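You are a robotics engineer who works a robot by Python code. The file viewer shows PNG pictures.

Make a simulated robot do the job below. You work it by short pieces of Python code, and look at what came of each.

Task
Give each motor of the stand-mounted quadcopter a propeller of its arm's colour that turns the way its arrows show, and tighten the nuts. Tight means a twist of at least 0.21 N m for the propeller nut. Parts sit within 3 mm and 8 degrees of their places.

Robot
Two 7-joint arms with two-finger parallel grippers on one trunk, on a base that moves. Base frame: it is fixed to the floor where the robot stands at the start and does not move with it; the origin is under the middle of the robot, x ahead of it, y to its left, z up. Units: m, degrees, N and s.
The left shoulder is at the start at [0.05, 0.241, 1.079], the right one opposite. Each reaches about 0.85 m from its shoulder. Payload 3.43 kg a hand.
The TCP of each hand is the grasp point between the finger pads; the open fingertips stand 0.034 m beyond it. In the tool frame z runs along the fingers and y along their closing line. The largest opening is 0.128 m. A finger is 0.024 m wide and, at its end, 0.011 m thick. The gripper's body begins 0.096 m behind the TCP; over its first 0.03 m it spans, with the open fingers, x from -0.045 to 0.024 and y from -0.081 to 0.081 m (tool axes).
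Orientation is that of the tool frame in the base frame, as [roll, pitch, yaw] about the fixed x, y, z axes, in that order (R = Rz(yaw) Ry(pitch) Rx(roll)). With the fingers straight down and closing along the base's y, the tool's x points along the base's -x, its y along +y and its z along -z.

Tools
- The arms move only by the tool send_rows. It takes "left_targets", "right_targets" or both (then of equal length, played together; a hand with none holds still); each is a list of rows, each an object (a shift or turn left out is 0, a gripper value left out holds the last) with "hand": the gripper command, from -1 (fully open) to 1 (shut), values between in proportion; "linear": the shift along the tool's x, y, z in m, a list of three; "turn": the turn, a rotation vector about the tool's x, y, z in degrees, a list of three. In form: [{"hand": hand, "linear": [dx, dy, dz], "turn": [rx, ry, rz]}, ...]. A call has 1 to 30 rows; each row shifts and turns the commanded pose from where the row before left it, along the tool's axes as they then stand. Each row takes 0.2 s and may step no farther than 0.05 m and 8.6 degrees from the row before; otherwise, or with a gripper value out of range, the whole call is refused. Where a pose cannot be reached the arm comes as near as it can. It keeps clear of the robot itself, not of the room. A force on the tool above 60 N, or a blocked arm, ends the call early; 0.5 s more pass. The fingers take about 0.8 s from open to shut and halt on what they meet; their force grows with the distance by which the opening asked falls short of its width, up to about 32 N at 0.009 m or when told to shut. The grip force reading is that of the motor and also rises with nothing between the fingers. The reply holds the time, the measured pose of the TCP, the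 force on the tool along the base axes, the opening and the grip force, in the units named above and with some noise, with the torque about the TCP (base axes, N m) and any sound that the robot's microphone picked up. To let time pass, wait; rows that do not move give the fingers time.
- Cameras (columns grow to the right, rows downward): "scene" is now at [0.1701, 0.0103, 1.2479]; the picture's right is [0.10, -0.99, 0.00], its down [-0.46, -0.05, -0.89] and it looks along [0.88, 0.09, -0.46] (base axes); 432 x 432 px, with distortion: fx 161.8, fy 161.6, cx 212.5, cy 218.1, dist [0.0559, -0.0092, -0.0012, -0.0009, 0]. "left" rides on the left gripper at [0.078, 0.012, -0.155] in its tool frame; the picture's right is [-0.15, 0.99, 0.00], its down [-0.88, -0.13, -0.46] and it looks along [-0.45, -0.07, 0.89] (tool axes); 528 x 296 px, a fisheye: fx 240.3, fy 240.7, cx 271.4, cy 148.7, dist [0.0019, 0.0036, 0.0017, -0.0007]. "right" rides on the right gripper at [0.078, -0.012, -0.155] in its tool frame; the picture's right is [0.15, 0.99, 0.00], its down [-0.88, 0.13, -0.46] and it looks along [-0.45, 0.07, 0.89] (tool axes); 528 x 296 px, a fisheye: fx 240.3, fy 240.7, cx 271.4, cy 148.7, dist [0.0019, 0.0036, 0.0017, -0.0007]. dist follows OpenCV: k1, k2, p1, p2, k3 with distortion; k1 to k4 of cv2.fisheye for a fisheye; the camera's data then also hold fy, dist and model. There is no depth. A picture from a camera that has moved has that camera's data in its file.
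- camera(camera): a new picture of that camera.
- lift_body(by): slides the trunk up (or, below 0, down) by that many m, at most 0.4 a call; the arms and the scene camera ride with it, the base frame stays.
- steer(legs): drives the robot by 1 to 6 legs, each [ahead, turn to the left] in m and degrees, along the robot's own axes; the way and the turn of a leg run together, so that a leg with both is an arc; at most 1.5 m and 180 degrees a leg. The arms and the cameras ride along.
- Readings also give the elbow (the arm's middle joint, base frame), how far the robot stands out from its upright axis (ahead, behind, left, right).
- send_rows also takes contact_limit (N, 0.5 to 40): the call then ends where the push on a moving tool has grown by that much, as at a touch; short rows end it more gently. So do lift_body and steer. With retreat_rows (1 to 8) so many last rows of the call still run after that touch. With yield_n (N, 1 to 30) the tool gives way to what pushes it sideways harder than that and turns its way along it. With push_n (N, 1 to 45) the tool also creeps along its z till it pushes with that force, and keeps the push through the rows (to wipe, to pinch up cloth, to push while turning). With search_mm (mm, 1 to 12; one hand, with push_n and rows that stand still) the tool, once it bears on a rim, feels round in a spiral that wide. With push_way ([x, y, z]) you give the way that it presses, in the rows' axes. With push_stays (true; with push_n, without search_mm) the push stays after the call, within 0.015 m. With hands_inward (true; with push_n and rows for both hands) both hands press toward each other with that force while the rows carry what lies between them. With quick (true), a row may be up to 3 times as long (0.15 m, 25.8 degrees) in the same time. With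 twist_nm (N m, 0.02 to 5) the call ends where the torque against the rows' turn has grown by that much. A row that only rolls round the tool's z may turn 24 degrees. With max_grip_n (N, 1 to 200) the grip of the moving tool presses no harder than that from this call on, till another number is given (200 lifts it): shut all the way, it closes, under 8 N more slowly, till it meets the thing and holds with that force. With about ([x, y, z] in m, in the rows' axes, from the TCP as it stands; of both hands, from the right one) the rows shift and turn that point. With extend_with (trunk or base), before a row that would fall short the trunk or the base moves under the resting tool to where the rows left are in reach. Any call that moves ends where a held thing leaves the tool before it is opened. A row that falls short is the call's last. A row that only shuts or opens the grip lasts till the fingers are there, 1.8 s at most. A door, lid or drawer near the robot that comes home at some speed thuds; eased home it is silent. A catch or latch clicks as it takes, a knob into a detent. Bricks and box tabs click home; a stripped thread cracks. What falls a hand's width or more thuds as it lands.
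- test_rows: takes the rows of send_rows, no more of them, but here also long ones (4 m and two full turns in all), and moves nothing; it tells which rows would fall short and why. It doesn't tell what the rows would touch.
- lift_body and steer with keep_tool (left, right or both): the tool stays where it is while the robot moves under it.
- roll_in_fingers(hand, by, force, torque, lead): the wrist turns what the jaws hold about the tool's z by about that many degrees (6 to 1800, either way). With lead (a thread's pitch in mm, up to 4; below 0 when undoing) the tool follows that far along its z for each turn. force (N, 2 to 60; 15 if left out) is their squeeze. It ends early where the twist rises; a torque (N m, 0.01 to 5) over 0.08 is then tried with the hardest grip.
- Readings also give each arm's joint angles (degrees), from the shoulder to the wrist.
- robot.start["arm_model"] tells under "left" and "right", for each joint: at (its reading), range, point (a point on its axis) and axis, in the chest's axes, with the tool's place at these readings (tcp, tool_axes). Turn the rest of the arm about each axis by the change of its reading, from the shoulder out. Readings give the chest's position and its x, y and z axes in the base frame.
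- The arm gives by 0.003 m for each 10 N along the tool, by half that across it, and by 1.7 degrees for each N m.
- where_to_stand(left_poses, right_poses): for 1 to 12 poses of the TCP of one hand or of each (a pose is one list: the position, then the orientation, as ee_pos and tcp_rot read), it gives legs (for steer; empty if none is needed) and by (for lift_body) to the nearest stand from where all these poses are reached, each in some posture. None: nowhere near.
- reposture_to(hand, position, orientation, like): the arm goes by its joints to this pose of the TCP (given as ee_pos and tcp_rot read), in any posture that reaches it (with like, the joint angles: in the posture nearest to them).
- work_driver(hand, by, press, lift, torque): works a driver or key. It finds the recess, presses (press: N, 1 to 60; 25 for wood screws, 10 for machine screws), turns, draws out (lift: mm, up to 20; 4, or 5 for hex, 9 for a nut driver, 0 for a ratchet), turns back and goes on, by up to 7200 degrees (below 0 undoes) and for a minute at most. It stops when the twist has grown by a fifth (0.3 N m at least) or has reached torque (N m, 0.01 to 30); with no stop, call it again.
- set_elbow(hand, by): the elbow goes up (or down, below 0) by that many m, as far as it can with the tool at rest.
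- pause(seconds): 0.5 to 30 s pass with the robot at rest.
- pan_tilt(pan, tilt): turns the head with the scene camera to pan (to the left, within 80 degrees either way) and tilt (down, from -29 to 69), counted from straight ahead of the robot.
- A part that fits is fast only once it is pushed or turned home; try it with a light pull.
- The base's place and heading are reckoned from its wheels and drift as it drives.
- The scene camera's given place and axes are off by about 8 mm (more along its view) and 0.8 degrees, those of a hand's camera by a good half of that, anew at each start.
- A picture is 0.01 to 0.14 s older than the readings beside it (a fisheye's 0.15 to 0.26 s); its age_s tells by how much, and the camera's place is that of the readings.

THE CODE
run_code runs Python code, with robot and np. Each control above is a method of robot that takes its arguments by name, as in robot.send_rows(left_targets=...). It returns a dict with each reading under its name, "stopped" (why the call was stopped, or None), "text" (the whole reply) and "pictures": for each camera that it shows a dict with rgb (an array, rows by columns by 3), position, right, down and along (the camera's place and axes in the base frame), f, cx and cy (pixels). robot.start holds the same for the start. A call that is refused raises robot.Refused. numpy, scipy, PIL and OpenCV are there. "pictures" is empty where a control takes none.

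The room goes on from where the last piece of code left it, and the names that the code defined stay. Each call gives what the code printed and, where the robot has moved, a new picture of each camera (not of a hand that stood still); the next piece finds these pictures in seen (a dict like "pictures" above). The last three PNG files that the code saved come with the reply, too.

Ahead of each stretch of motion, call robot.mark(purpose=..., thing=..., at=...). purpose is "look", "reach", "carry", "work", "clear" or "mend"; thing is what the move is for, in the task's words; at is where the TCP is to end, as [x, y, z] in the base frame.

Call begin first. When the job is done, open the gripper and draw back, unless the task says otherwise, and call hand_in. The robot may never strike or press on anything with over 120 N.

Request:
begin()

```text
The code runs in /workdir/runs/start0.
clock: 0.0
left_ee_pos: [0.3377, 0.1559, 1.1639]
left_tcp_rot: [180.0, 0.0, 180.0]
left_wrist_force: [0.7, 0.3, -0.3]
left_wrist_torque: [0.01, 0.01, -0.01]
left_opening: 0.1279
left_grip_force: 0.0
left_joint angles: [133.2, 35.2, -83.3, 95.2, 131.5, -115.2, 71.8]
left_elbow: [0.2402, 0.403, 1.2634]
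right_ee_pos: [0.3272, -0.1784, 1.0934]
right_tcp_rot: [-179.9, 0.0, -179.9]
right_wrist_force: [-0.3, 0.4, -0.4]
right_wrist_torque: [-0.03, 0.0, -0.03]
right_opening: 0.1281
right_grip_force: 0.1
right_joint angles: [116.2, 42.6, -70.6, 110.9, -55.7, 115.2, -100.3]
right_elbow: [0.2626, -0.4365, 1.1914]
trunk travel left (down, up): [-0.25, 0.151]
robot x, y, heading: [0.0018, 0.0015, 0.2]
stands out: [0.384, 0.28, 0.468, 0.504]
chest position: [0.0007, -0.0005, 1.0794]
chest axes: [[1.0, 0.0, 0.0], [0.0, 1.0, 0.0], [0.0, 0.0, 1.0]]
head pan, tilt: [5.8, 27.7]
at 0 s; pictures: scene, right, left
```

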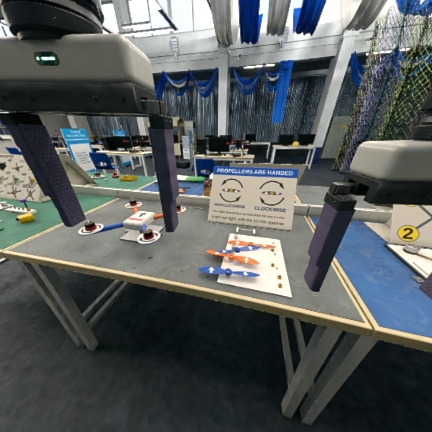

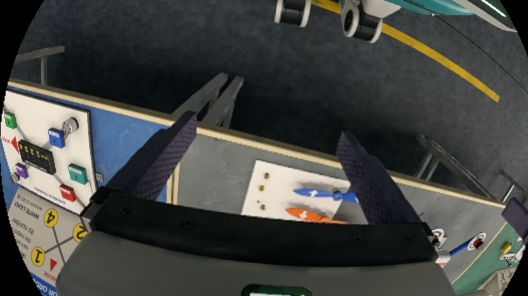

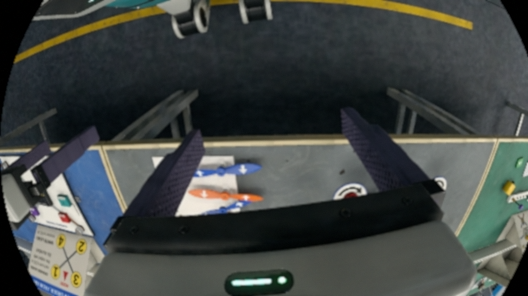

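```python
import cv2, json
from PIL import Image
print(robot.start.keys())
for k,v in robot.start['pictures'].items():
    print(k,{a:b for a,b in v.items() if a!='rgb'})
print(robot.start['arm_model'])
def up(rgb,box,s,name):
    x0,y0,x1,y1=box
    im=Image.fromarray(rgb[y0:y1,x0:x1]).resize((int((x1-x0)*s),int((y1-y0)*s)),Image.BICUBIC)
    im.save(name)
P=robot.start['pictures']
up(P['scene']['rgb'],(60,150,330,320),5,'a.png')
up(P['right']['rgb'],(0,0,528,296),2.5,'b.png')
up(P['left']['rgb'],(0,0,528,296),2.5,'c.png')
```

```text
dict_keys(['stopped', 'text', 'clock', 'left_ee_pos', 'left_tcp_rot', 'left_wrist_force', 'left_wrist_torque', 'left_opening', 'left_grip_force', 'left_joint angles', 'left_elbow', 'right_ee_pos', 'right_tcp_rot', 'right_wrist_force', 'right_wrist_torque', 'right_opening', 'right_grip_force', 'right_joint angles', 'right_elbow', 'trunk travel left (down, up)', 'robot x, y, heading', 'stands out', 'chest position', 'chest axes', 'head pan, tilt', 'pictures', 'arm_model'])
scene {'position': array([0.1701, 0.0103, 1.2479]), 'right': array([ 0.1017, -0.9948,  0.    ]), 'down': array([-0.4624, -0.0473, -0.8854]), 'along': array([ 0.8808,  0.0901, -0.4648]), 'f': 161.8, 'cx': 212.5, 'cy': 218.1, 'fy': 161.6, 'dist': array([ 0.0559, -0.0092, -0.0012, -0.0009,  0.    ]), 'model': 'radial', 'age_s': 0.045}
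right {'position': array([ 0.2507, -0.1896,  1.248 ]), 'right': array([-0.147 ,  0.9891,  0.0011]), 'down': array([0.8802, 0.1304, 0.4563]), 'along': array([ 0.4512,  0.068 , -0.8898]), 'f': 240.3, 'cx': 271.4, 'cy': 148.7, 'fy': 240.7, 'dist': array([ 0.0019,  0.0036,  0.0017, -0.0007]), 'model': 'fisheye', 'age_s': 0.237}
left {'position': array([0.26  , 0.1673, 1.3206]), 'right': array([ 0.1452,  0.9894, -0.001 ]), 'down': array([ 0.8806, -0.1288,  0.4561]), 'along': array([ 0.4511, -0.067 , -0.89  ]), 'f': 240.3, 'cx': 271.4, 'cy': 148.7, 'fy': 240.7, 'dist': array([ 0.0019,  0.0036,  0.0017, -0.0007]), 'model': 'fisheye', 'age_s': 0.216}
{'left': {'at': [133.18, 35.25, -83.25, 95.19, 131.5, -115.17, 71.83], 'range': [[-66.0, 170.0], [-23.0, 147.0], [-147.0, 147.0], [2.0, 144.0], [-164.0, 164.0], [-115.0, 115.0], [-172.0, 172.0]], 'point': [[0.05, 0.1767, 0.0], [0.05, 0.2411, 0.0], [0.1054, 0.2948, 0.052], [0.2414, 0.4038, 0.1828], [0.2809, 0.3313, 0.2356], [0.3385, 0.1559, 0.3224], [0.3385, 0.1559, 0.2674]], 'axis': [[0.0, -1.0, 0.0], [-0.6842, 0.0, 0.7293], [-0.5956, -0.5771, -0.5588], [0.7289, -0.0959, -0.6778], [-0.2823, 0.8599, -0.4253], [-0.9501, -0.312, -0.0001], [-0.0001, 0.0, 1.0]], 'slides': [False, False, False, False, False, False, False], 'tcp': [0.3386, 0.1559, 0.0864], 'tool_axes': [[-1.0, 0.0, -0.0001], [0.0, 1.0, 0.0], [0.0001, 0.0, -1.0]]}, 'right': {'at': [116.2, 42.57, -70.6, 110.88, -55.67, 115.16, -100.35], 'range': [[-66.0, 170.0], [-23.0, 147.0], [-147.0, 147.0], [2.0, 144.0], [-164.0, 164.0], [-115.0, 115.0], [-172.0, 172.0]], 'point': [[0.05, -0.1768, 0.0], [0.05, -0.2412, 0.0], [0.1115, -0.3041, 0.0302], [0.2634, -0.437, 0.1124], [0.2943, -0.3592, 0.1635], [0.3275, -0.1776, 0.2503], [0.3275, -0.1776, 0.1953]], 'axis': [[0.0, -1.0, 0.0], [0.4415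, 0.0, -0.8973], [0.6608, -0.6765, 0.3251], [-0.618, -0.2446, 0.7471], [0.1624, 0.8901, 0.4258], [-0.9838, 0.1795, -0.0001], [0.0003, 0.0006, -1.0]], 'slides': [False, False, False, False, False, False, False], 'tcp': [0.3275, -0.1775, 0.0143], 'tool_axes': [[-1.0, -0.0001, -0.0003], [-0.0001, 1.0, 0.0006], [0.0003, 0.0006, -1.0]]}}
at 0 s; pictures: a.png, b.png, c.png
```

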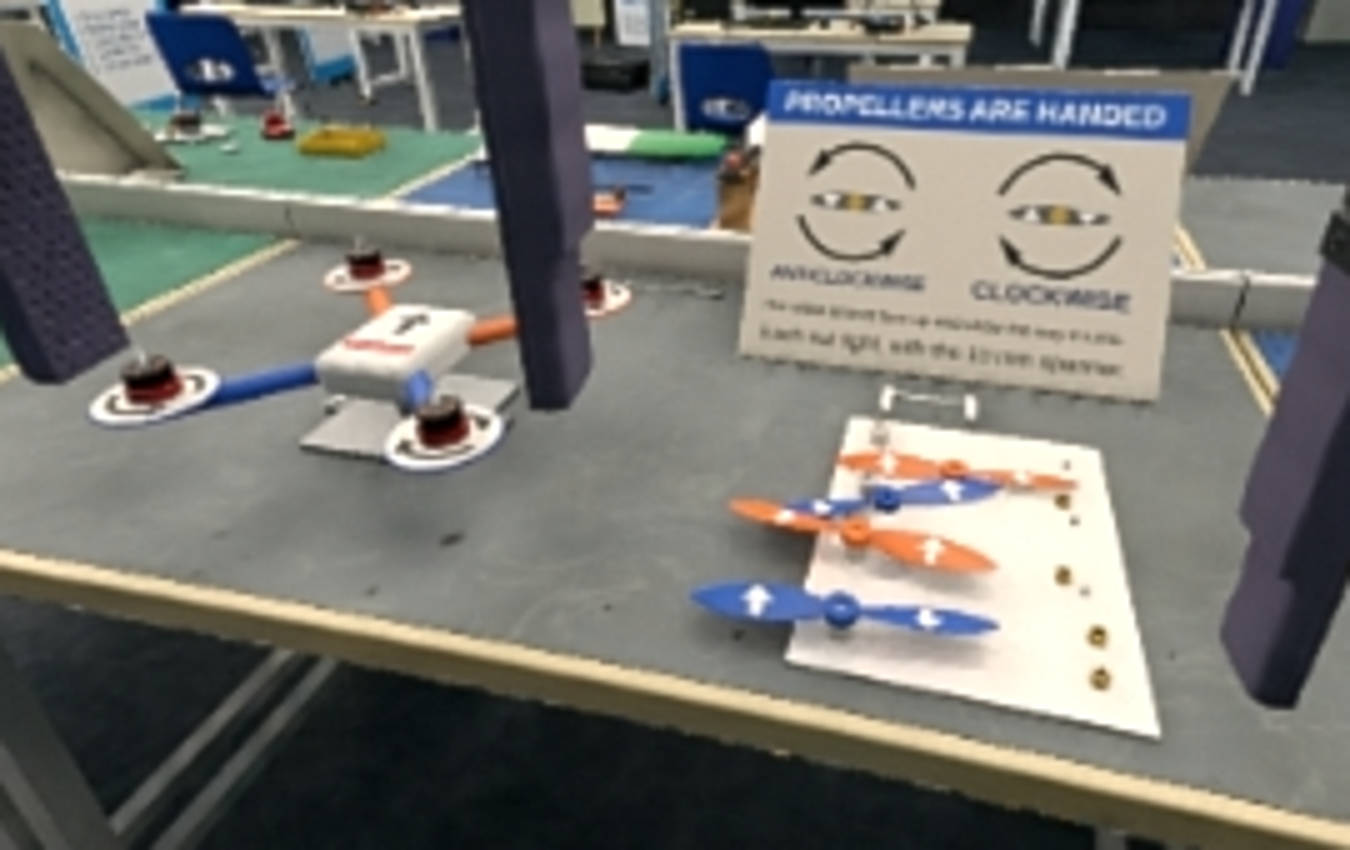

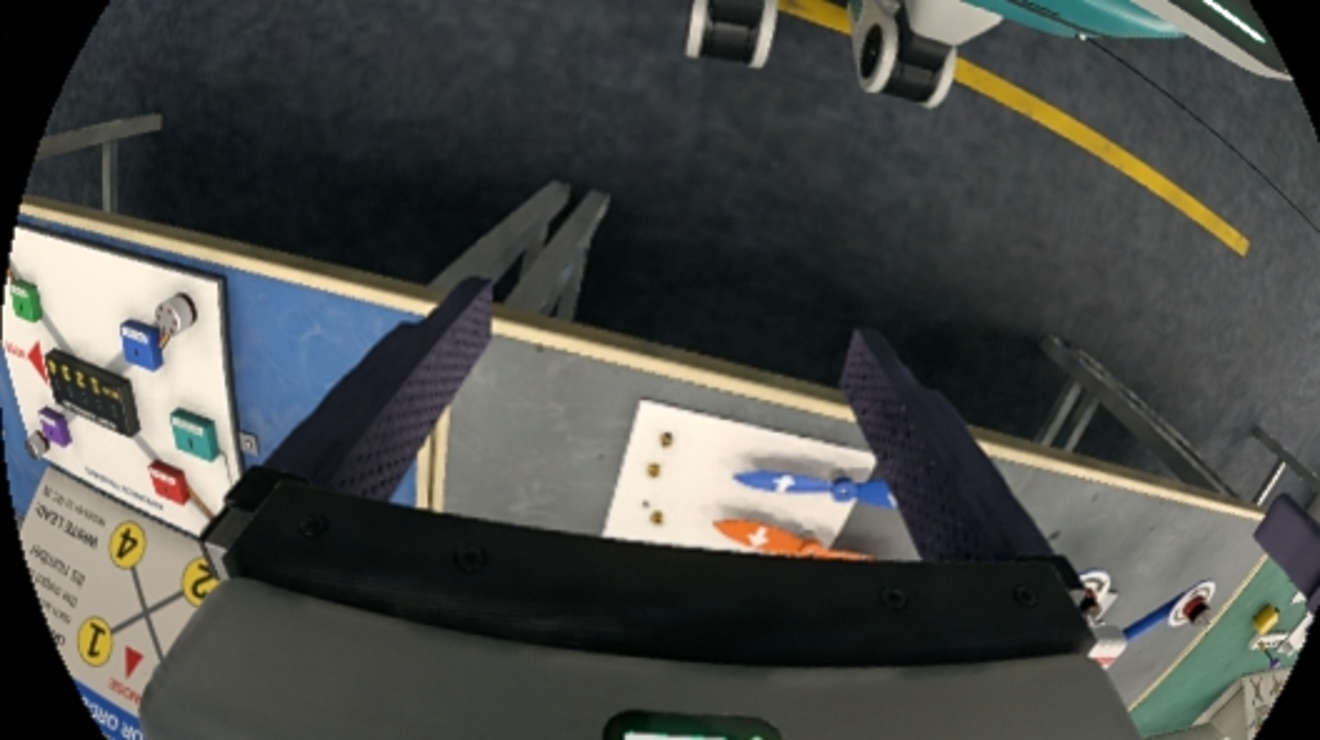

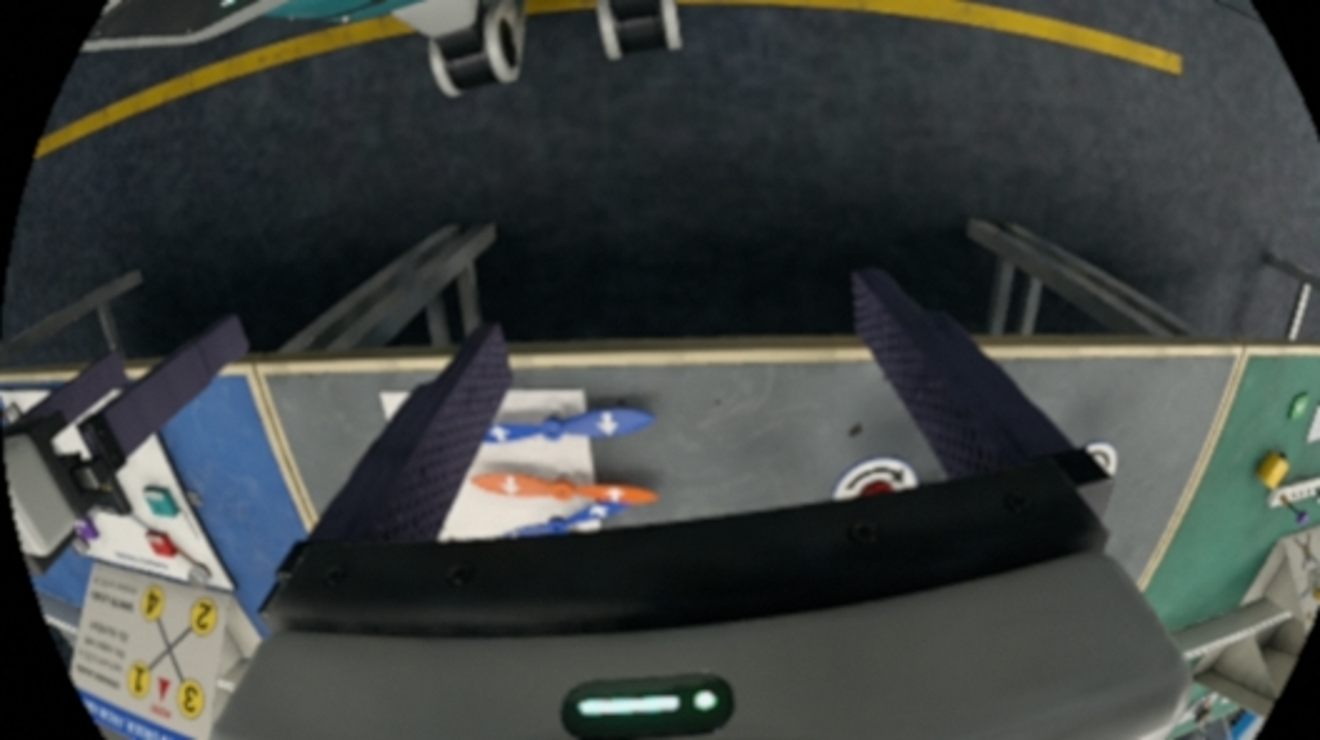

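```python
from scipy.spatial.transform import Rotation as Rot
def grab(cam,n=6):
    ps=[robot.camera(camera=cam)['pictures'][cam] for _ in range(n)]
    p=dict(ps[-1]); p['rgb']=np.clip(np.mean([q['rgb'].astype(float) for q in ps],0),0,255).astype(np.uint8)
    for k in ['position','right','down','along']:
        p[k]=np.mean([q[k] for q in ps],0)
    return p
def Rm(p): return np.array([p['right'],p['down'],p['along']]).T
def K(p): return np.array([[p['f'],0,p['cx']],[0,p['fy'],p['cy']],[0,0,1.]])
def ray(p,uv):
    uv=np.array(uv,float).reshape(-1,1,2)
    if p['model']=='fisheye': n=cv2.fisheye.undistortPoints(uv,K(p),np.array(p['dist'],float))
    else: n=cv2.undistortPointsIter(uv,K(p),np.array(p['dist'],float),None,None,(3,50,1e-9))
    n=n.reshape(-1,2); d=np.c_[n,np.ones(len(n))]@Rm(p).T
    d/=np.linalg.norm(d,axis=1,keepdims=True)
    return d[0] if len(d)==1 else d
def proj(p,X):
    X=np.array(X,float).reshape(-1,3); c=(X-p['position'])@Rm(p)
    if p['model']=='fisheye':
        r=np.hypot(c[:,0],c[:,1])+1e-12; th=np.arctan2(r,c[:,2]); k=p['dist']
        td=th*(1+k[0]*th**2+k[1]*th**4+k[2]*th**6+k[3]*th**8)
        uv=np.c_[p['f']*td*c[:,0]/r+p['cx'],p['fy']*td*c[:,1]/r+p['cy']]
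    else:
        uv=cv2.projectPoints(c,np.zeros(3),np.zeros(3),K(p),np.array(p['dist'],float))[0].reshape(-1,2)
    return uv[0] if len(uv)==1 else uv
def onz(p,uv,z):
    d=ray(p,uv)
    if d.ndim==1: return p['position']+d*(z-p['position'][2])/d[2]
    return p['position']+d*((z-p['position'][2])/d[:,2])[:,None]
def tri(obs):
    A=np.zeros((3,3));b=np.zeros(3)
    for p,uv in obs:
        d=ray(p,uv);M=np.eye(3)-np.outer(d,d);A+=M;b+=M@p['position']
    X=np.linalg.solve(A,b)
    return X,[np.round(proj(p,X)-uv,1) for p,uv in obs]
np.set_printoptions(precision=4,suppress=True)
S0=grab('scene',12); R0=grab('right'); L0=grab('left')
up(S0['rgb'],(200,160,310,240),12,'a.png')
up(S0['rgb'],(70,190,200,255),10,'b.png')
up(S0['rgb'],(190,220,300,305),12,'c.png')
# mat corners
print(tri([(S0,(60+1159/5-.5,150+737/5-.5)),(R0,(641/2.5-.5,401/2.5-.5)),(L0,(381/2.5-.5,392/2.5-.5))]))
print(tri([(S0,(60+786/5-.5,150+660/5-.5)),(L0,(584/2.5-.5,390/2.5-.5))]))
print('blue hub',tri([(S0,(60+841/5-.5,150+604/5-.5)),(R0,(844/2.5-.5,490/2.5-.5)),(L0,(552/2.5-.5,428/2.5-.5))]))
print('nut',tri([(S0,(60+1100/5-.5,150+678/5-.5)),(R0,(667/2.5-.5,439/2.5-.5))]))
print('motor',tri([(S0,(60+150/5-.5,150+368/5-.5)),(R0,(1200/2.5-.5,612/2.5-.5))]))
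```

```text
(array([ 0.495 , -0.1813,  0.8274]), [array([0.8, 3.4]), array([1.6, 0.8]), array([-0.6,  2.8])])
(array([0.5105, 0.0376, 0.8474]), [array([-1.7,  1.9]), array([-1.8,  2.6])])
blue hub (array([0.545 , 0.0008, 0.8538]), [array([-0.1,  3.6]), array([1.5, 1.6]), array([-1.1,  3.3])])
nut (array([ 0.5272, -0.1572,  0.8371]), [array([1. , 2.1]), array([0.7, 2.8])])
motor (array([0.6309, 0.4906, 0.9522]), [array([0.6, 2.3]), array([1.1, 2.4])])
at 0 s; pictures: a.png, b.png, c.png
```

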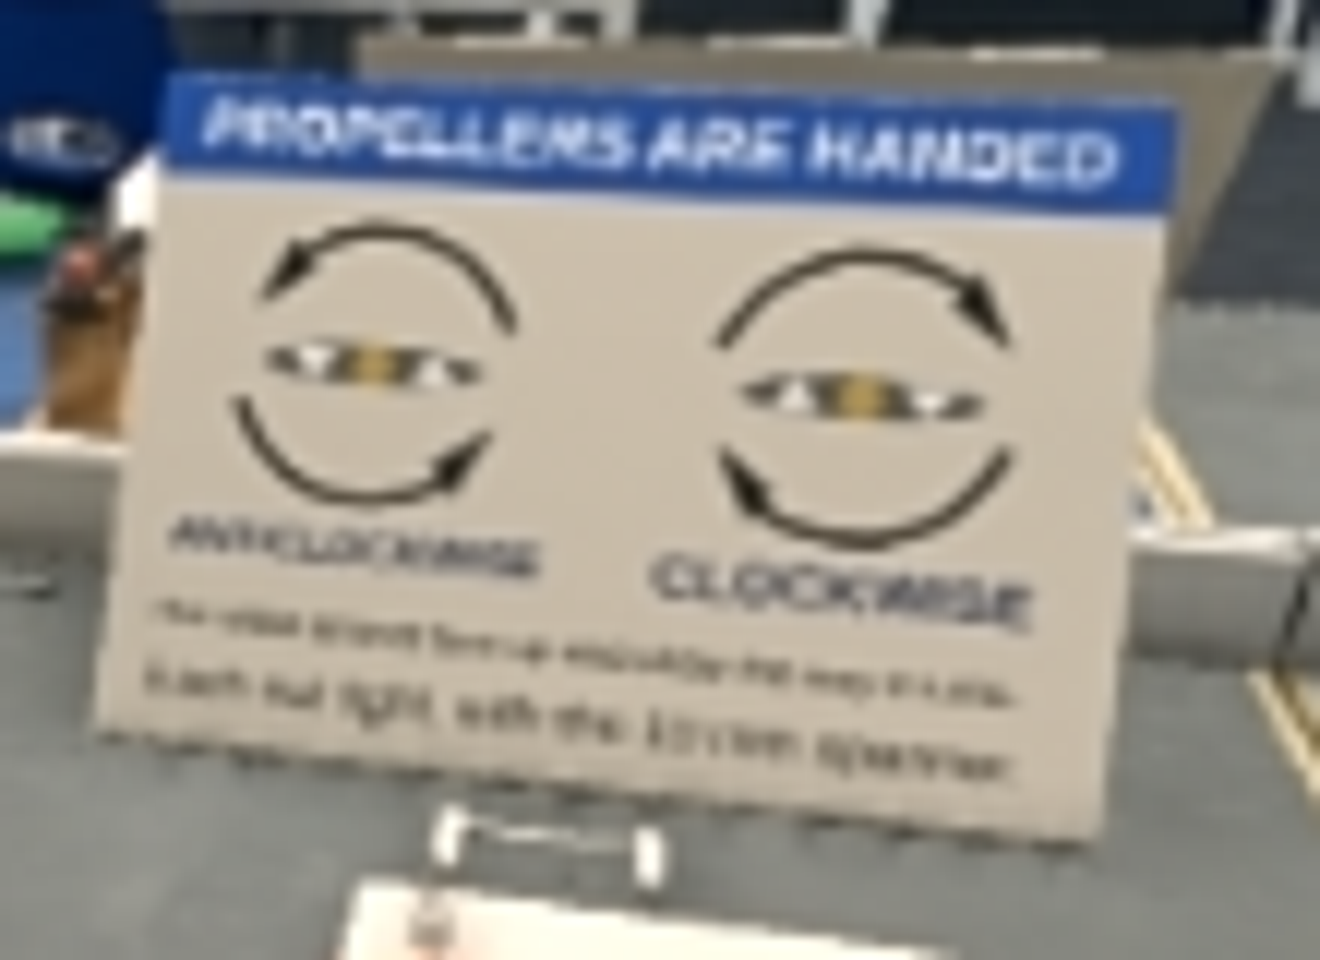

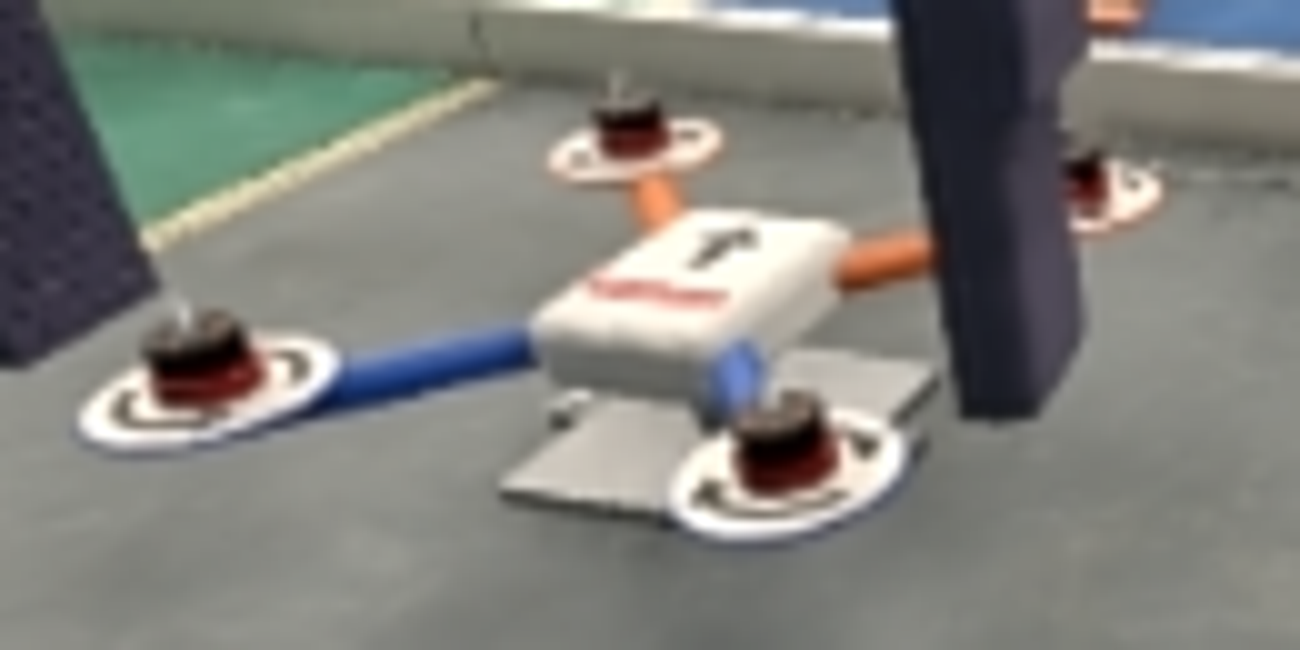

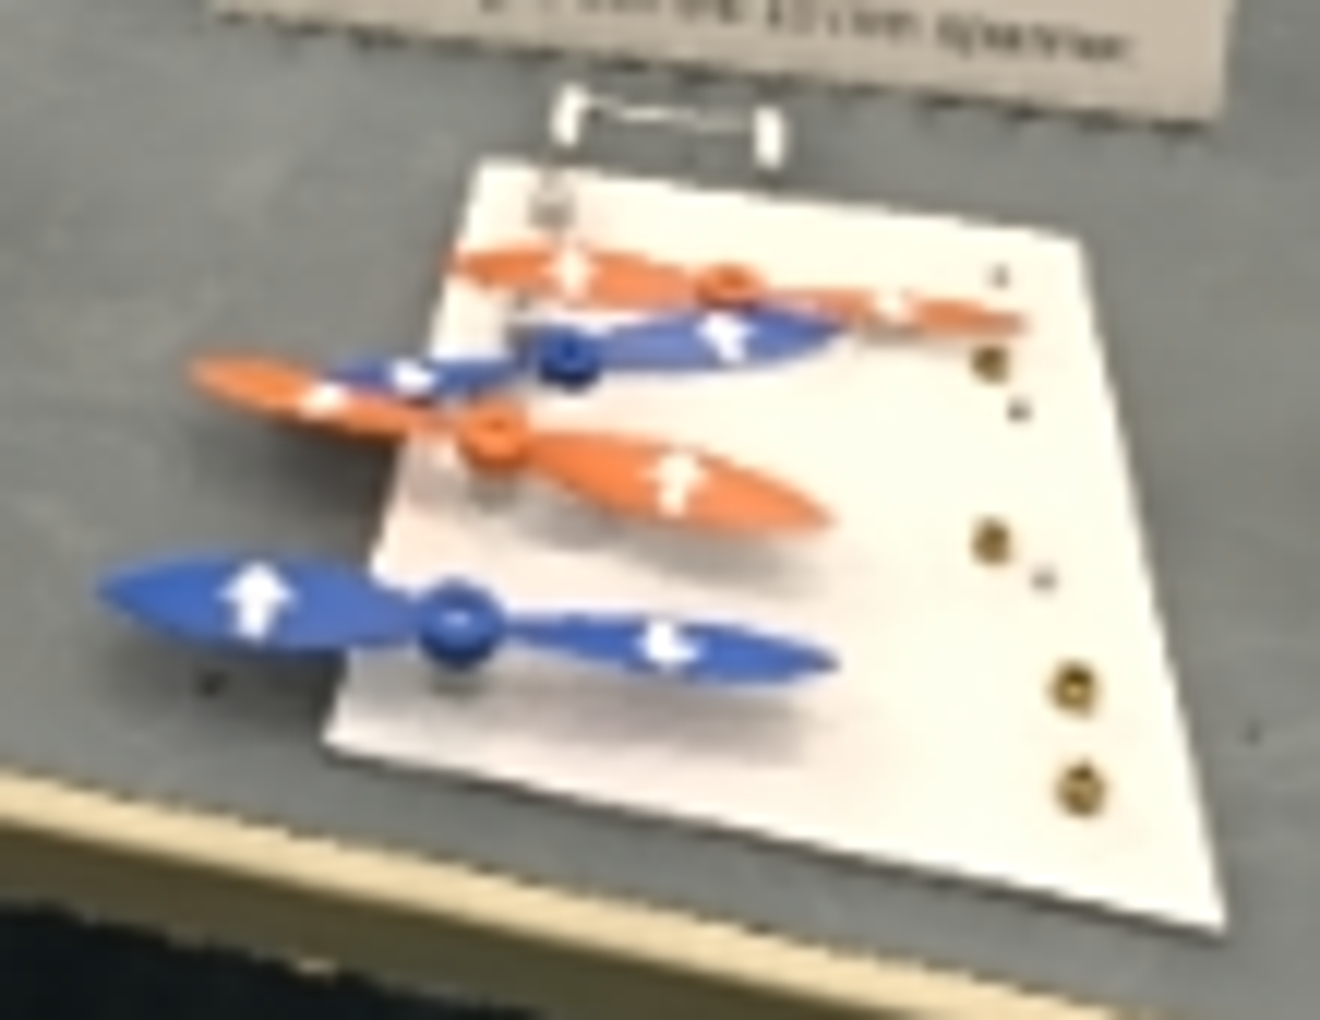

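```python
def c2(box,s,x,y): return (box[0]+x/s-.5, box[1]+y/s-.5)
bb=(70,190);bc=(190,220)
for n,(x,y) in dict(NL=(195,335),NR=(780,418),FL=(628,105),FR=(1075,160)).items():
    print(n,onz(S0,c2(bb,10,x,y),0.94))
for n,(x,y) in dict(P1=(460,615),P2=(495,430),P3=(568,348),P4=(728,282)).items():
    print(n,onz(S0,c2(bc,12,x,y),0.85))
for n,(x,y) in dict(N1=(1080,788),N2=(1074,686),N3=(990,541),N4=(990,362),sp1=(568,110),sp2=(768,130)).items():
    print(n,onz(S0,c2(bc,12,x,y),0.83))
print('edge',onz(S0,c2((60,150),5,0,552),0.82),onz(S0,c2((60,150),5,1340,815),0.82))
print('sign',onz(S0,c2((60,150),5,738,355),0.82),onz(S0,c2((60,150),5,1158,400),0.82))
print('stand',onz(S0,c2(bb,10,500,490),0.825),onz(S0,c2(bb,10,935,365),0.825))
print('casters',onz(L0,(470/2.5,92/2.5),0.0),onz(L0,(640/2.5,55/2.5),0.0),onz(R0,(905/2.5,100/2.5),0),onz(R0,(730/2.5,65/2.5),0))
print('legs',onz(L0,(490/2.5,228/2.5),0.0),onz(L0,(975/2.5,225/2.5),0.0))
print('edge L',onz(L0,(250/2.5,360/2.5),0.82),onz(L0,(1240/2.5,340/2.5),0.82))
poses=[[0.53,-0.16,0.86,180,0,180],[0.72,-0.15,0.86,180,0,180],[0.55,0,0.88,180,0,180],[0.78,-0.05,0.88,180,0,180],[0.63,0.5,0.98,180,0,180],[0.58,0.28,0.98,180,0,180],[0.86,0.46,0.98,180,0,180],[0.8,0.22,0.98,180,0,180]]
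print(robot.where_to_stand(left_poses=poses)['text'])
print(robot.where_to_stand(right_poses=poses)['text'])
```

```text
NL [0.666  0.5278 0.94  ]
NR [0.6308 0.2869 0.94  ]
FL [0.9095 0.4974 0.94  ]
FR [0.8655 0.2522 0.94  ]
P1 [0.562  0.0002 0.85  ]
P2 [ 0.6381 -0.0092  0.85  ]
P3 [ 0.6804 -0.0326  0.85  ]
P4 [ 0.722  -0.0877  0.85  ]
N1 [ 0.5407 -0.159   0.83  ]
N2 [ 0.5747 -0.1663  0.83  ]
N3 [ 0.6282 -0.1562  0.83  ]
N4 [ 0.7138 -0.1749  0.83  ]
sp1 [ 0.8624 -0.0396  0.83  ]
sp2 [ 0.8551 -0.1192  0.83  ]
edge [0.5907 0.6218 0.82  ] [ 0.4758 -0.2646  0.82  ]
sign [0.9495 0.1201 0.82  ] [ 0.8989 -0.3074  0.82  ]
stand [0.7335 0.4851 0.825 ] [0.8589 0.3353 0.825 ]
casters [ 0.1809 -0.2853  0.    ] [0.1787 0.0962 0.    ] [0.1822 0.2813 0.    ] [ 0.1901 -0.0936  0.    ]
legs [ 0.4981 -0.3086  0.    ] [0.6398 0.8336 0.    ]
edge L [ 0.4297 -0.3432  0.82  ] [0.5732 0.8546 0.82  ]
legs: [[0.225, 0.0], [0.0, -30.0]]
by: 0.0
legs: [[0.0, 56.3], [0.5408, 0.0], [0.0, -26.3]]
by: -0.1
at 0 s; pictures: scene
```

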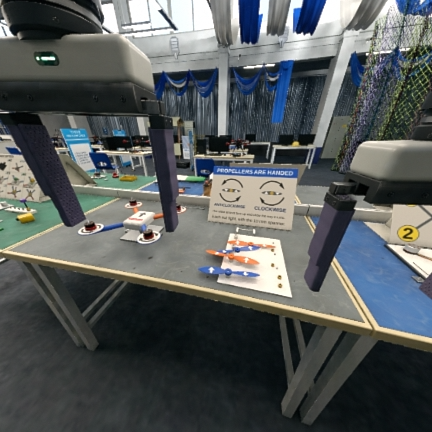

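```python
from scipy.optimize import least_squares
AM=robot.start['arm_model']
def fk(side,q,full=False):
    m=AM[side]; R=np.eye(3); t=np.zeros(3); pts=[]
    for i in range(7):
        a=np.array(m['axis'][i]);a=a/np.linalg.norm(a); p=np.array(m['point'][i])
        pts.append(R@p+t)
        Ri=Rot.from_rotvec(a*np.radians(q[i]-m['at'][i])).as_matrix()
        t=R@(p-Ri@p)+t; R=R@Ri
    T=R@np.array(m['tcp'])+t; Rt=R@np.array(m['tool_axes']).T
    return (T,Rt,np.array(pts)) if full else (T,Rt)
def Rdown(az):
    # fingers down, tool x (camera side) toward azimuth az
    a=np.radians(az); x=np.array([np.cos(a),np.sin(a),0]); z=np.array([0,0,-1.]); return np.c_[x,np.cross(z,x),z]
def ik(side,T,Rt,q0):
    rg=np.array(AM[side]['range']); mid=rg.mean(1); half=(rg[:,1]-rg[:,0])/2
    def f(q):
        p,R=fk(side,q)
        return np.r_[(p-T)*1000,Rot.from_matrix(R@Rt.T).as_rotvec()*300,(q-q0)*0.003,0.3*((q-mid)/half)**6]
    s=least_squares(f,np.clip(q0,rg[:,0]+.5,rg[:,1]-.5),bounds=(rg[:,0],rg[:,1]))
    return s.x,np.linalg.norm(s.fun[:6])
tg=dict(N1=(0.53,-0.16,0.86),N4=(0.70,-0.17,0.86),P1=(0.55,0,0.89),P4=(0.72,-0.085,0.89),SP=(0.85,-0.08,0.87),NR=(0.62,0.28,0.99),NL=(0.65,0.52,0.99),FL=(0.89,0.49,0.99),FLh=(0.89,0.49,1.04),FR=(0.85,0.25,0.99))
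def ev(side,bx,by,h,dz,az):
    Rb=Rot.from_euler('z',h,degrees=True).as_matrix(); c=np.array([bx,by,1.079+dz])
    print(side,bx,by,h,dz,az)
    for n,p in tg.items():
        q,e=ik(side,Rb.T@(np.array(p)-c),Rb.T@Rdown(az),np.array(AM[side]['at']))
        el=Rb@fk(side,q,True)[2][3]+c
        print('  ',n,np.round(q),round(e,1),np.round(el,2))
ev('right',0.26,0.42,25,0,173)
ev('right',0.26,0.42,25,0,83)
ev('left',0.25,0.0,-25,0,173)
```

```text
right 0.26 0.42 25 0 173
   N1 [  80.  147.  -88.  116.  -90.   85. -172.] 61.8 [ 0.26 -0.05  1.12]
   N4 [  82.  120.  -84.   91.  -90.   88. -172.] 41.7 [ 0.4  -0.09  1.1 ]
   P1 [  97.  147.  -80.  135.  -84.  104. -159.] 0.0 [ 0.26 -0.05  1.05]
   P4 [  86.  116.  -80.   95.  -88.   96. -169.] 0.0 [ 0.42 -0.09  1.09]
   SP [  49.   93.  -46.   67.  -90.   93. -172.] 7.1 [ 0.55 -0.05  1.09]
   NR [128.  74. -94. 136. -59. 104. -82.] 0.0 [ 0.61 -0.01  1.14]
   NL [117.  26. -95. 103. -65.  92. -72.] 0.0 [0.69 0.22 1.21]
   FL [ 110.   20. -103.   49.  -72.   98. -119.] 0.0 [0.7  0.26 1.18]
   FLh [ 115.   15. -106.   41.  -67.  103. -124.] 0.0 [0.69 0.28 1.2 ]
   FR [ 121.   63. -106.   88.  -76.  102. -123.] 0.0 [0.65 0.04 1.16]
right 0.26 0.42 25 0 83
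   N1 [ 113.  147.  -84.  105. -105.  113. -104.] 0.0 [ 0.28 -0.04  0.98]
   N4 [ 87. 118. -86.  81. -89.  91. -95.] 0.0 [ 0.41 -0.09  1.09]
   P1 [ 96. 147. -80. 135. -84. 103. -69.] 0.0 [ 0.26 -0.05  1.06]
   P4 [ 84. 116. -79.  95. -87.  95. -79.] 0.0 [ 0.42 -0.09  1.1 ]
   SP [ 95.  91. -89.  65. -92.  95. -84.] 0.0 [ 0.55 -0.05  1.08]
   NR [131.  74. -98. 136. -59. 104.   7.] 0.0 [ 0.6  -0.01  1.15]
   NL [ 122.   26. -101.  103.  -61.   87.   16.] 0.0 [0.68 0.22 1.23]
   FL [ 111.   20. -105.   49.  -70.   97.  -30.] 0.0 [0.7  0.26 1.18]
   FLh [ 116.   15. -109.   41.  -65.  102.  -34.] 0.0 [0.68 0.28 1.21]
   FR [ 123.   62. -108.   88.  -76.  102.  -34.] 0.0 [0.65 0.04 1.16]
left 0.25 0.0 -25 0 173
   N1 [ 106.    8. -101.  110.  102.  -77.  117.] 0.0 [0.68 0.09 1.16]
   N4 [ 102.   15. -103.   85.  102.  -81.   86.] 0.0 [0.69 0.13 1.14]
   P1 [112.  40. -99. 138. 105. -81. 114.] 0.0 [0.69 0.26 1.17]
   P4 [ 106.   31. -103.   98.  103.  -84.   83.] 0.0 [0.7  0.21 1.15]
   SP [ 101.   25. -104.   67.  103.  -85.   58.] 0.0 [0.7  0.18 1.13]
   NR [  72.  110.  -41.  133.  118. -108.   48.] 0.0 [0.44 0.5  1.12]
   NL [  70.  127.  -58.   97.  104. -104.   -8.] 0.0 [0.36 0.5  1.15]
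   FL [ 127.   70. -116.   37.   89. -105.  -18.] 0.0 [0.61 0.41 1.15]
   FLh [ 130.   61. -119.   23.   91. -109.  -26.] 0.0 [0.63 0.38 1.18]
   FR [ 129.   70. -114.   84.  101. -104.   31.] 0.0 [0.61 0.41 1.15]
at 0 s; pictures: none, as the robot has not moved
```

```python
robot.mark(purpose="reach",thing="propellers",at=[0.622,0.0,1.164])
r=robot.steer(legs=[[0.25,0]])
print(r['text'])
S1=grab('scene',6); R1=grab('right'); L1=grab('left')
up(R1['rgb'],(130,0,450,230),4,'a.png')
up(L1['rgb'],(100,0,528,240),3,'b.png')
up(S1['rgb'],(0,150,400,400),3.3,'c.png')
```

```text
clock: 2.1
left_ee_pos: [0.5894, 0.1535, 1.1651]
left_tcp_rot: [180.0, 0.0, 179.9]
left_wrist_force: [0.8, 0.2, 0.5]
left_wrist_torque: [0.05, 0.0, 0.02]
left_opening: 0.1279
left_grip_force: 0.0
left_joint angles: [133.2, 35.2, -83.3, 95.2, 131.5, -115.2, 71.8]
left_elbow: [0.4897, 0.4021, 1.265]
right_ee_pos: [0.5769, -0.179, 1.0926]
right_tcp_rot: [-179.9, 0.0, 180.0]
right_wrist_force: [0.0, -0.8, -0.6]
right_wrist_torque: [-0.01, -0.01, 0.02]
right_opening: 0.1281
right_grip_force: 0.0
right_joint angles: [116.2, 42.6, -70.6, 110.9, -55.7, 115.2, -100.3]
right_elbow: [0.51, -0.4381, 1.1914]
trunk travel left (down, up): [-0.25, 0.151]
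robot x, y, heading: [0.2452, -0.0014, -0.0]
stands out: [0.384, 0.28, 0.468, 0.504]
chest position: [0.2491, -0.0006, 1.0792]
chest axes: [[1.0, -0.0019, -0.0002], [0.0019, 1.0, 0.0], [0.0002, 0.0, 1.0]]
head pan, tilt: [5.8, 27.7]
at 2 s; pictures: scene, right, left, a.png, b.png, c.png
```

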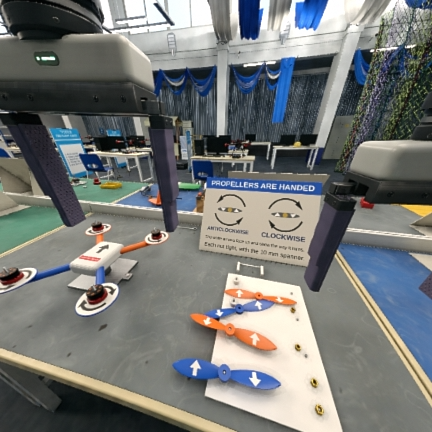

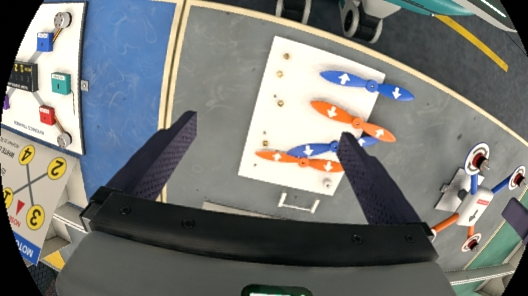

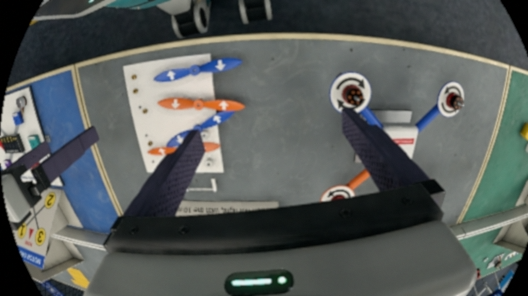

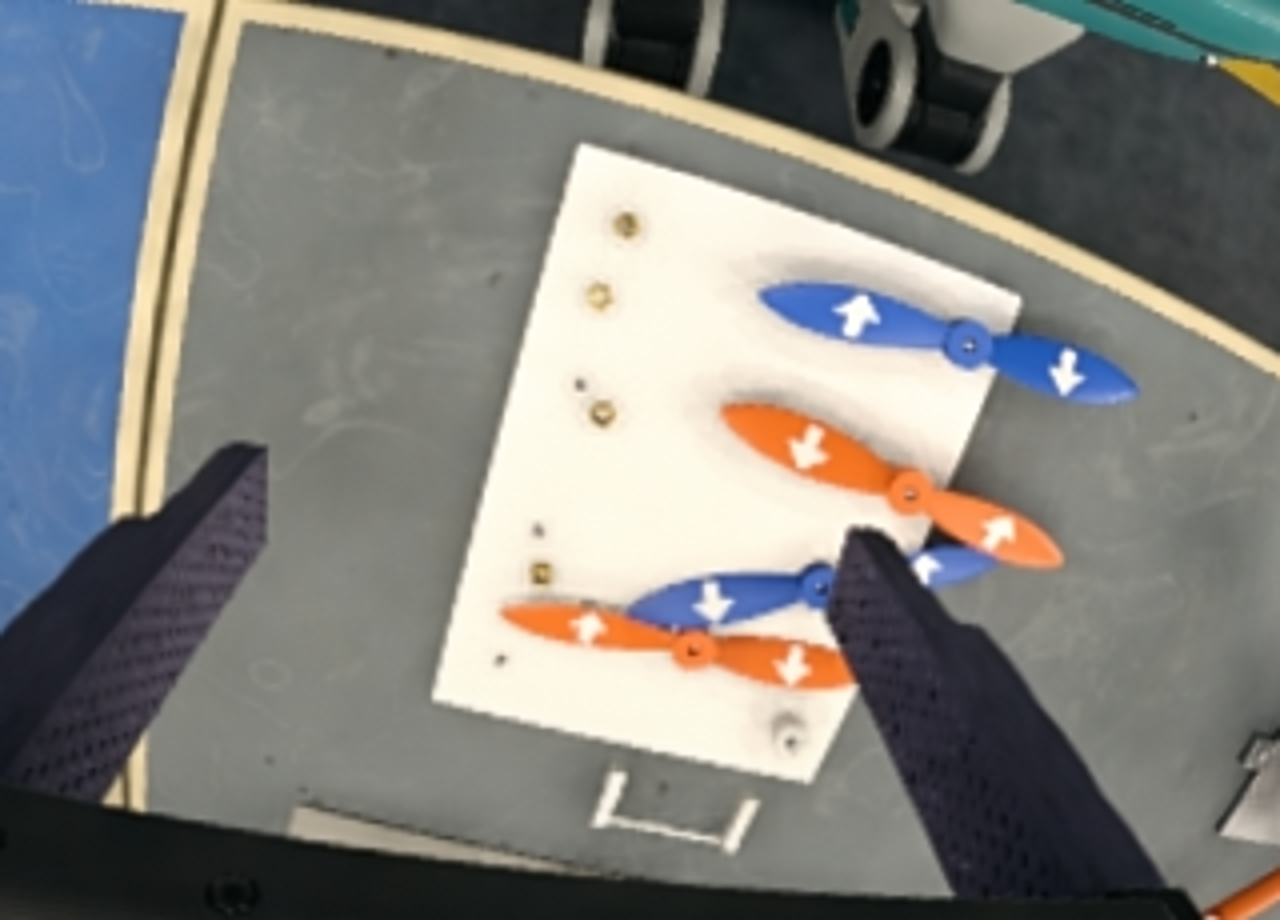

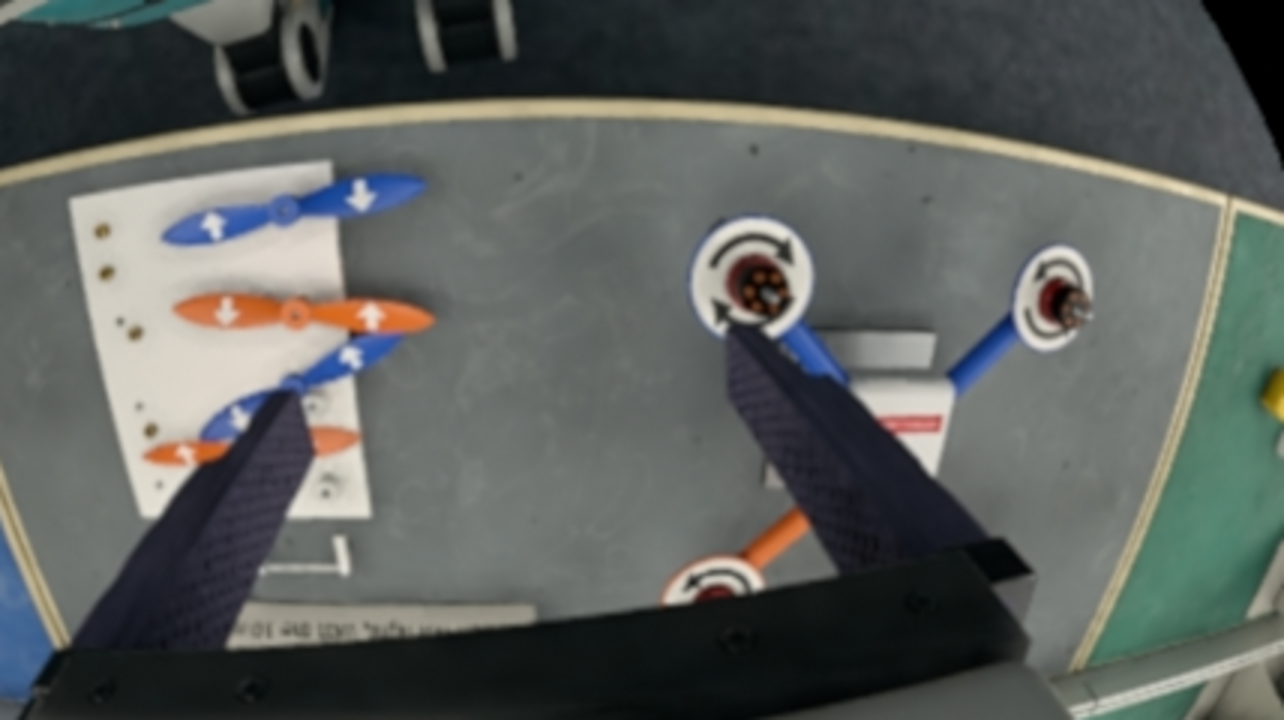

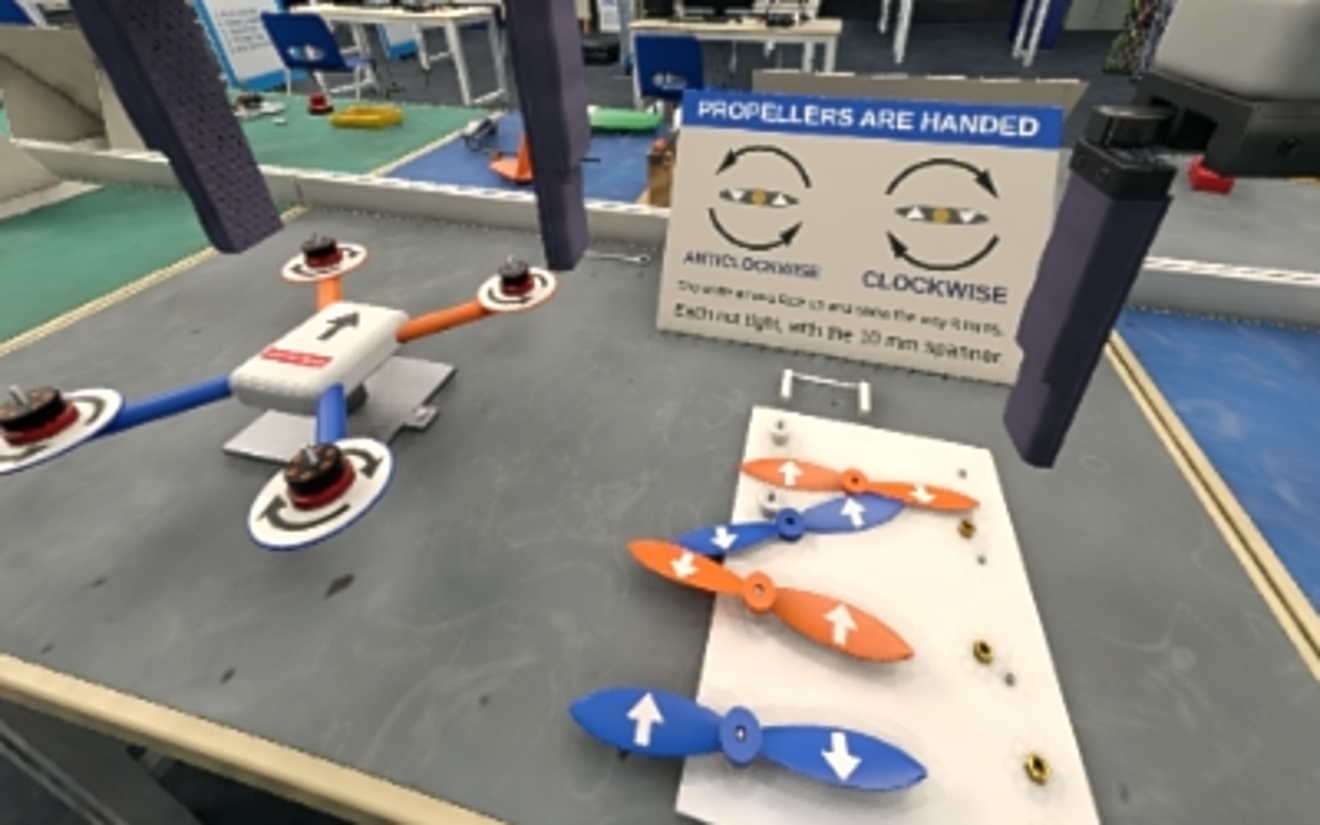

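```python
up(R1['rgb'],(230,120,360,225),10,'a.png')
up(S1['rgb'],(185,250,315,345),10,'b.png')
up(S1['rgb'],(70,210,210,260),9,'c.png')
bR=(130,0);bL=(100,0);bS=(0,150)
pts=dict(P1=((967,344),(285,209),(741,733)),P2=((910,493),(296,313),(759,590)),P3=((820,585),(293,385),(790,522)),P4=((693,649),None,(853,480)),
N1=((626,224),(102,231),None),N2=((599,296),(106,273),(1037,767)),N3=((602,413),(135,333),(983,651)),N4=((541,573),(151,430),(966,528)),
pin3=((580,385),(121,322),(1009,679)),pin4=((538,529),(139,406),(981,559)),pin5=((502,659),(159,485),(962,472)),
mc1=((582,143),(70,199),None),mc2=((1021,297),(331,161),(678,811)),mc3=((433,698),(142,516),(989,449)),mc4=((808,782),(371,516),(754,406)),peg=((790,742),(324,492),(780,421)))
for n,(a,b,c) in pts.items():
    o=[]
    if a:o.append((R1,c2(bR,4,*a)))
    if b:o.append((L1,c2(bL,3,*b)))
    if c:o.append((S1,c2(bS,3.3,*c)))
    print(n,*tri(o), '| RL', tri(o[:2])[0])
print('NR',tri([(L1,c2(bL,3,773,298)),(S1,c2(bS,3.3,308,449))]))
print('NL',tri([(L1,c2(bL,3,1088,316)),(S1,c2(bS,3.3,13,388))]))
```

```text
P1 [0.555  0.0007 0.8487] [array([1.5, 2.3]), array([-0.5,  2.9]), array([0.4, 7.3])] | RL [0.5514 0.0003 0.8407]
P2 [ 0.6276 -0.0086  0.8519] [array([1.5, 2. ]), array([-0.7,  2.9]), array([0.3, 5.1])] | RL [ 0.6254 -0.009   0.8434]
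P3 [ 0.6872 -0.0331  0.8354] [array([1.7, 1.7]), array([-0.9,  3.4]), array([0.2, 4.7])] | RL [ 0.686  -0.0337  0.8247]
P4 [ 0.7342 -0.0902  0.8373] [array([0.9, 3.2]), array([1. , 2.5])] | RL [ 0.7342 -0.0902  0.8373]
N1 [ 0.5318 -0.1595  0.8212] [array([ 0. , -0.1]), array([0. , 0.1])] | RL [ 0.5318 -0.1595  0.8212]
N2 [ 0.5678 -0.1639  0.8304] [array([1.2, 2.1]), array([-0.7,  2.1]), array([1.8, 6.3])] | RL [ 0.5651 -0.1661  0.8222]
N3 [ 0.6202 -0.1542  0.831 ] [array([1.3, 2. ]), array([-0.7,  2.2]), array([1.2, 5.1])] | RL [ 0.6183 -0.1563  0.8221]
N4 [ 0.7029 -0.1705  0.8318] [array([1.3, 1.8]), array([-0.8,  2.2]), array([0.7, 3.8])] | RL [ 0.7026 -0.1729  0.8222]
pin3 [ 0.6093 -0.1661  0.8274] [array([1.1, 1.8]), array([-0.7,  2.1]), array([1.2, 4.9])] | RL [ 0.6074 -0.1681  0.8191]
pin4 [ 0.6811 -0.1748  0.8297] [array([1.3, 1.8]), array([-0.7,  2.3]), array([1. , 4.1])] | RL [ 0.6804 -0.1774  0.8202]
pin5 [ 0.7536 -0.1836  0.8323] [array([1.2, 1.9]), array([-0.9,  2.2]), array([0.5, 3.4])] | RL [ 0.7544 -0.1863  0.822 ]
mc1 [ 0.4993 -0.1836  0.818 ] [array([ 0. , -0.1]), array([0. , 0.1])] | RL [ 0.4993 -0.1836  0.818 ]
mc2 [0.5299 0.0332 0.825 ] [array([1.2, 2.3]), array([-0.5,  2.3]), array([-0.1,  7.4])] | RL [0.5262 0.0332 0.8177]
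mc3 [ 0.7833 -0.2168  0.8303] [array([1.3, 1.5]), array([-0.9,  2.3]), array([0.5, 3.2])] | RL [ 0.7847 -0.22    0.8198]
mc4 [ 0.8118 -0.003   0.8283] [array([1.3, 1.2]), array([-0.8,  2.8]), array([-0. ,  2.9])] | RL [ 0.8129 -0.003   0.8186]
peg [ 0.7732 -0.028   0.8494] [array([1.9, 2.1]), array([-0.7,  3.1]), array([0.5, 4. ])] | RL [ 0.7737 -0.0292  0.8379]
NR (array([0.6289, 0.282 , 0.9637]), [array([-2. ,  3.4]), array([-3.7,  2.2])])
NL (array([0.6521, 0.4978, 0.9764]), [array([-1.9,  2.7]), array([-5. ,  1.4])])
at 2 s; pictures: a.png, b.png, c.png
```

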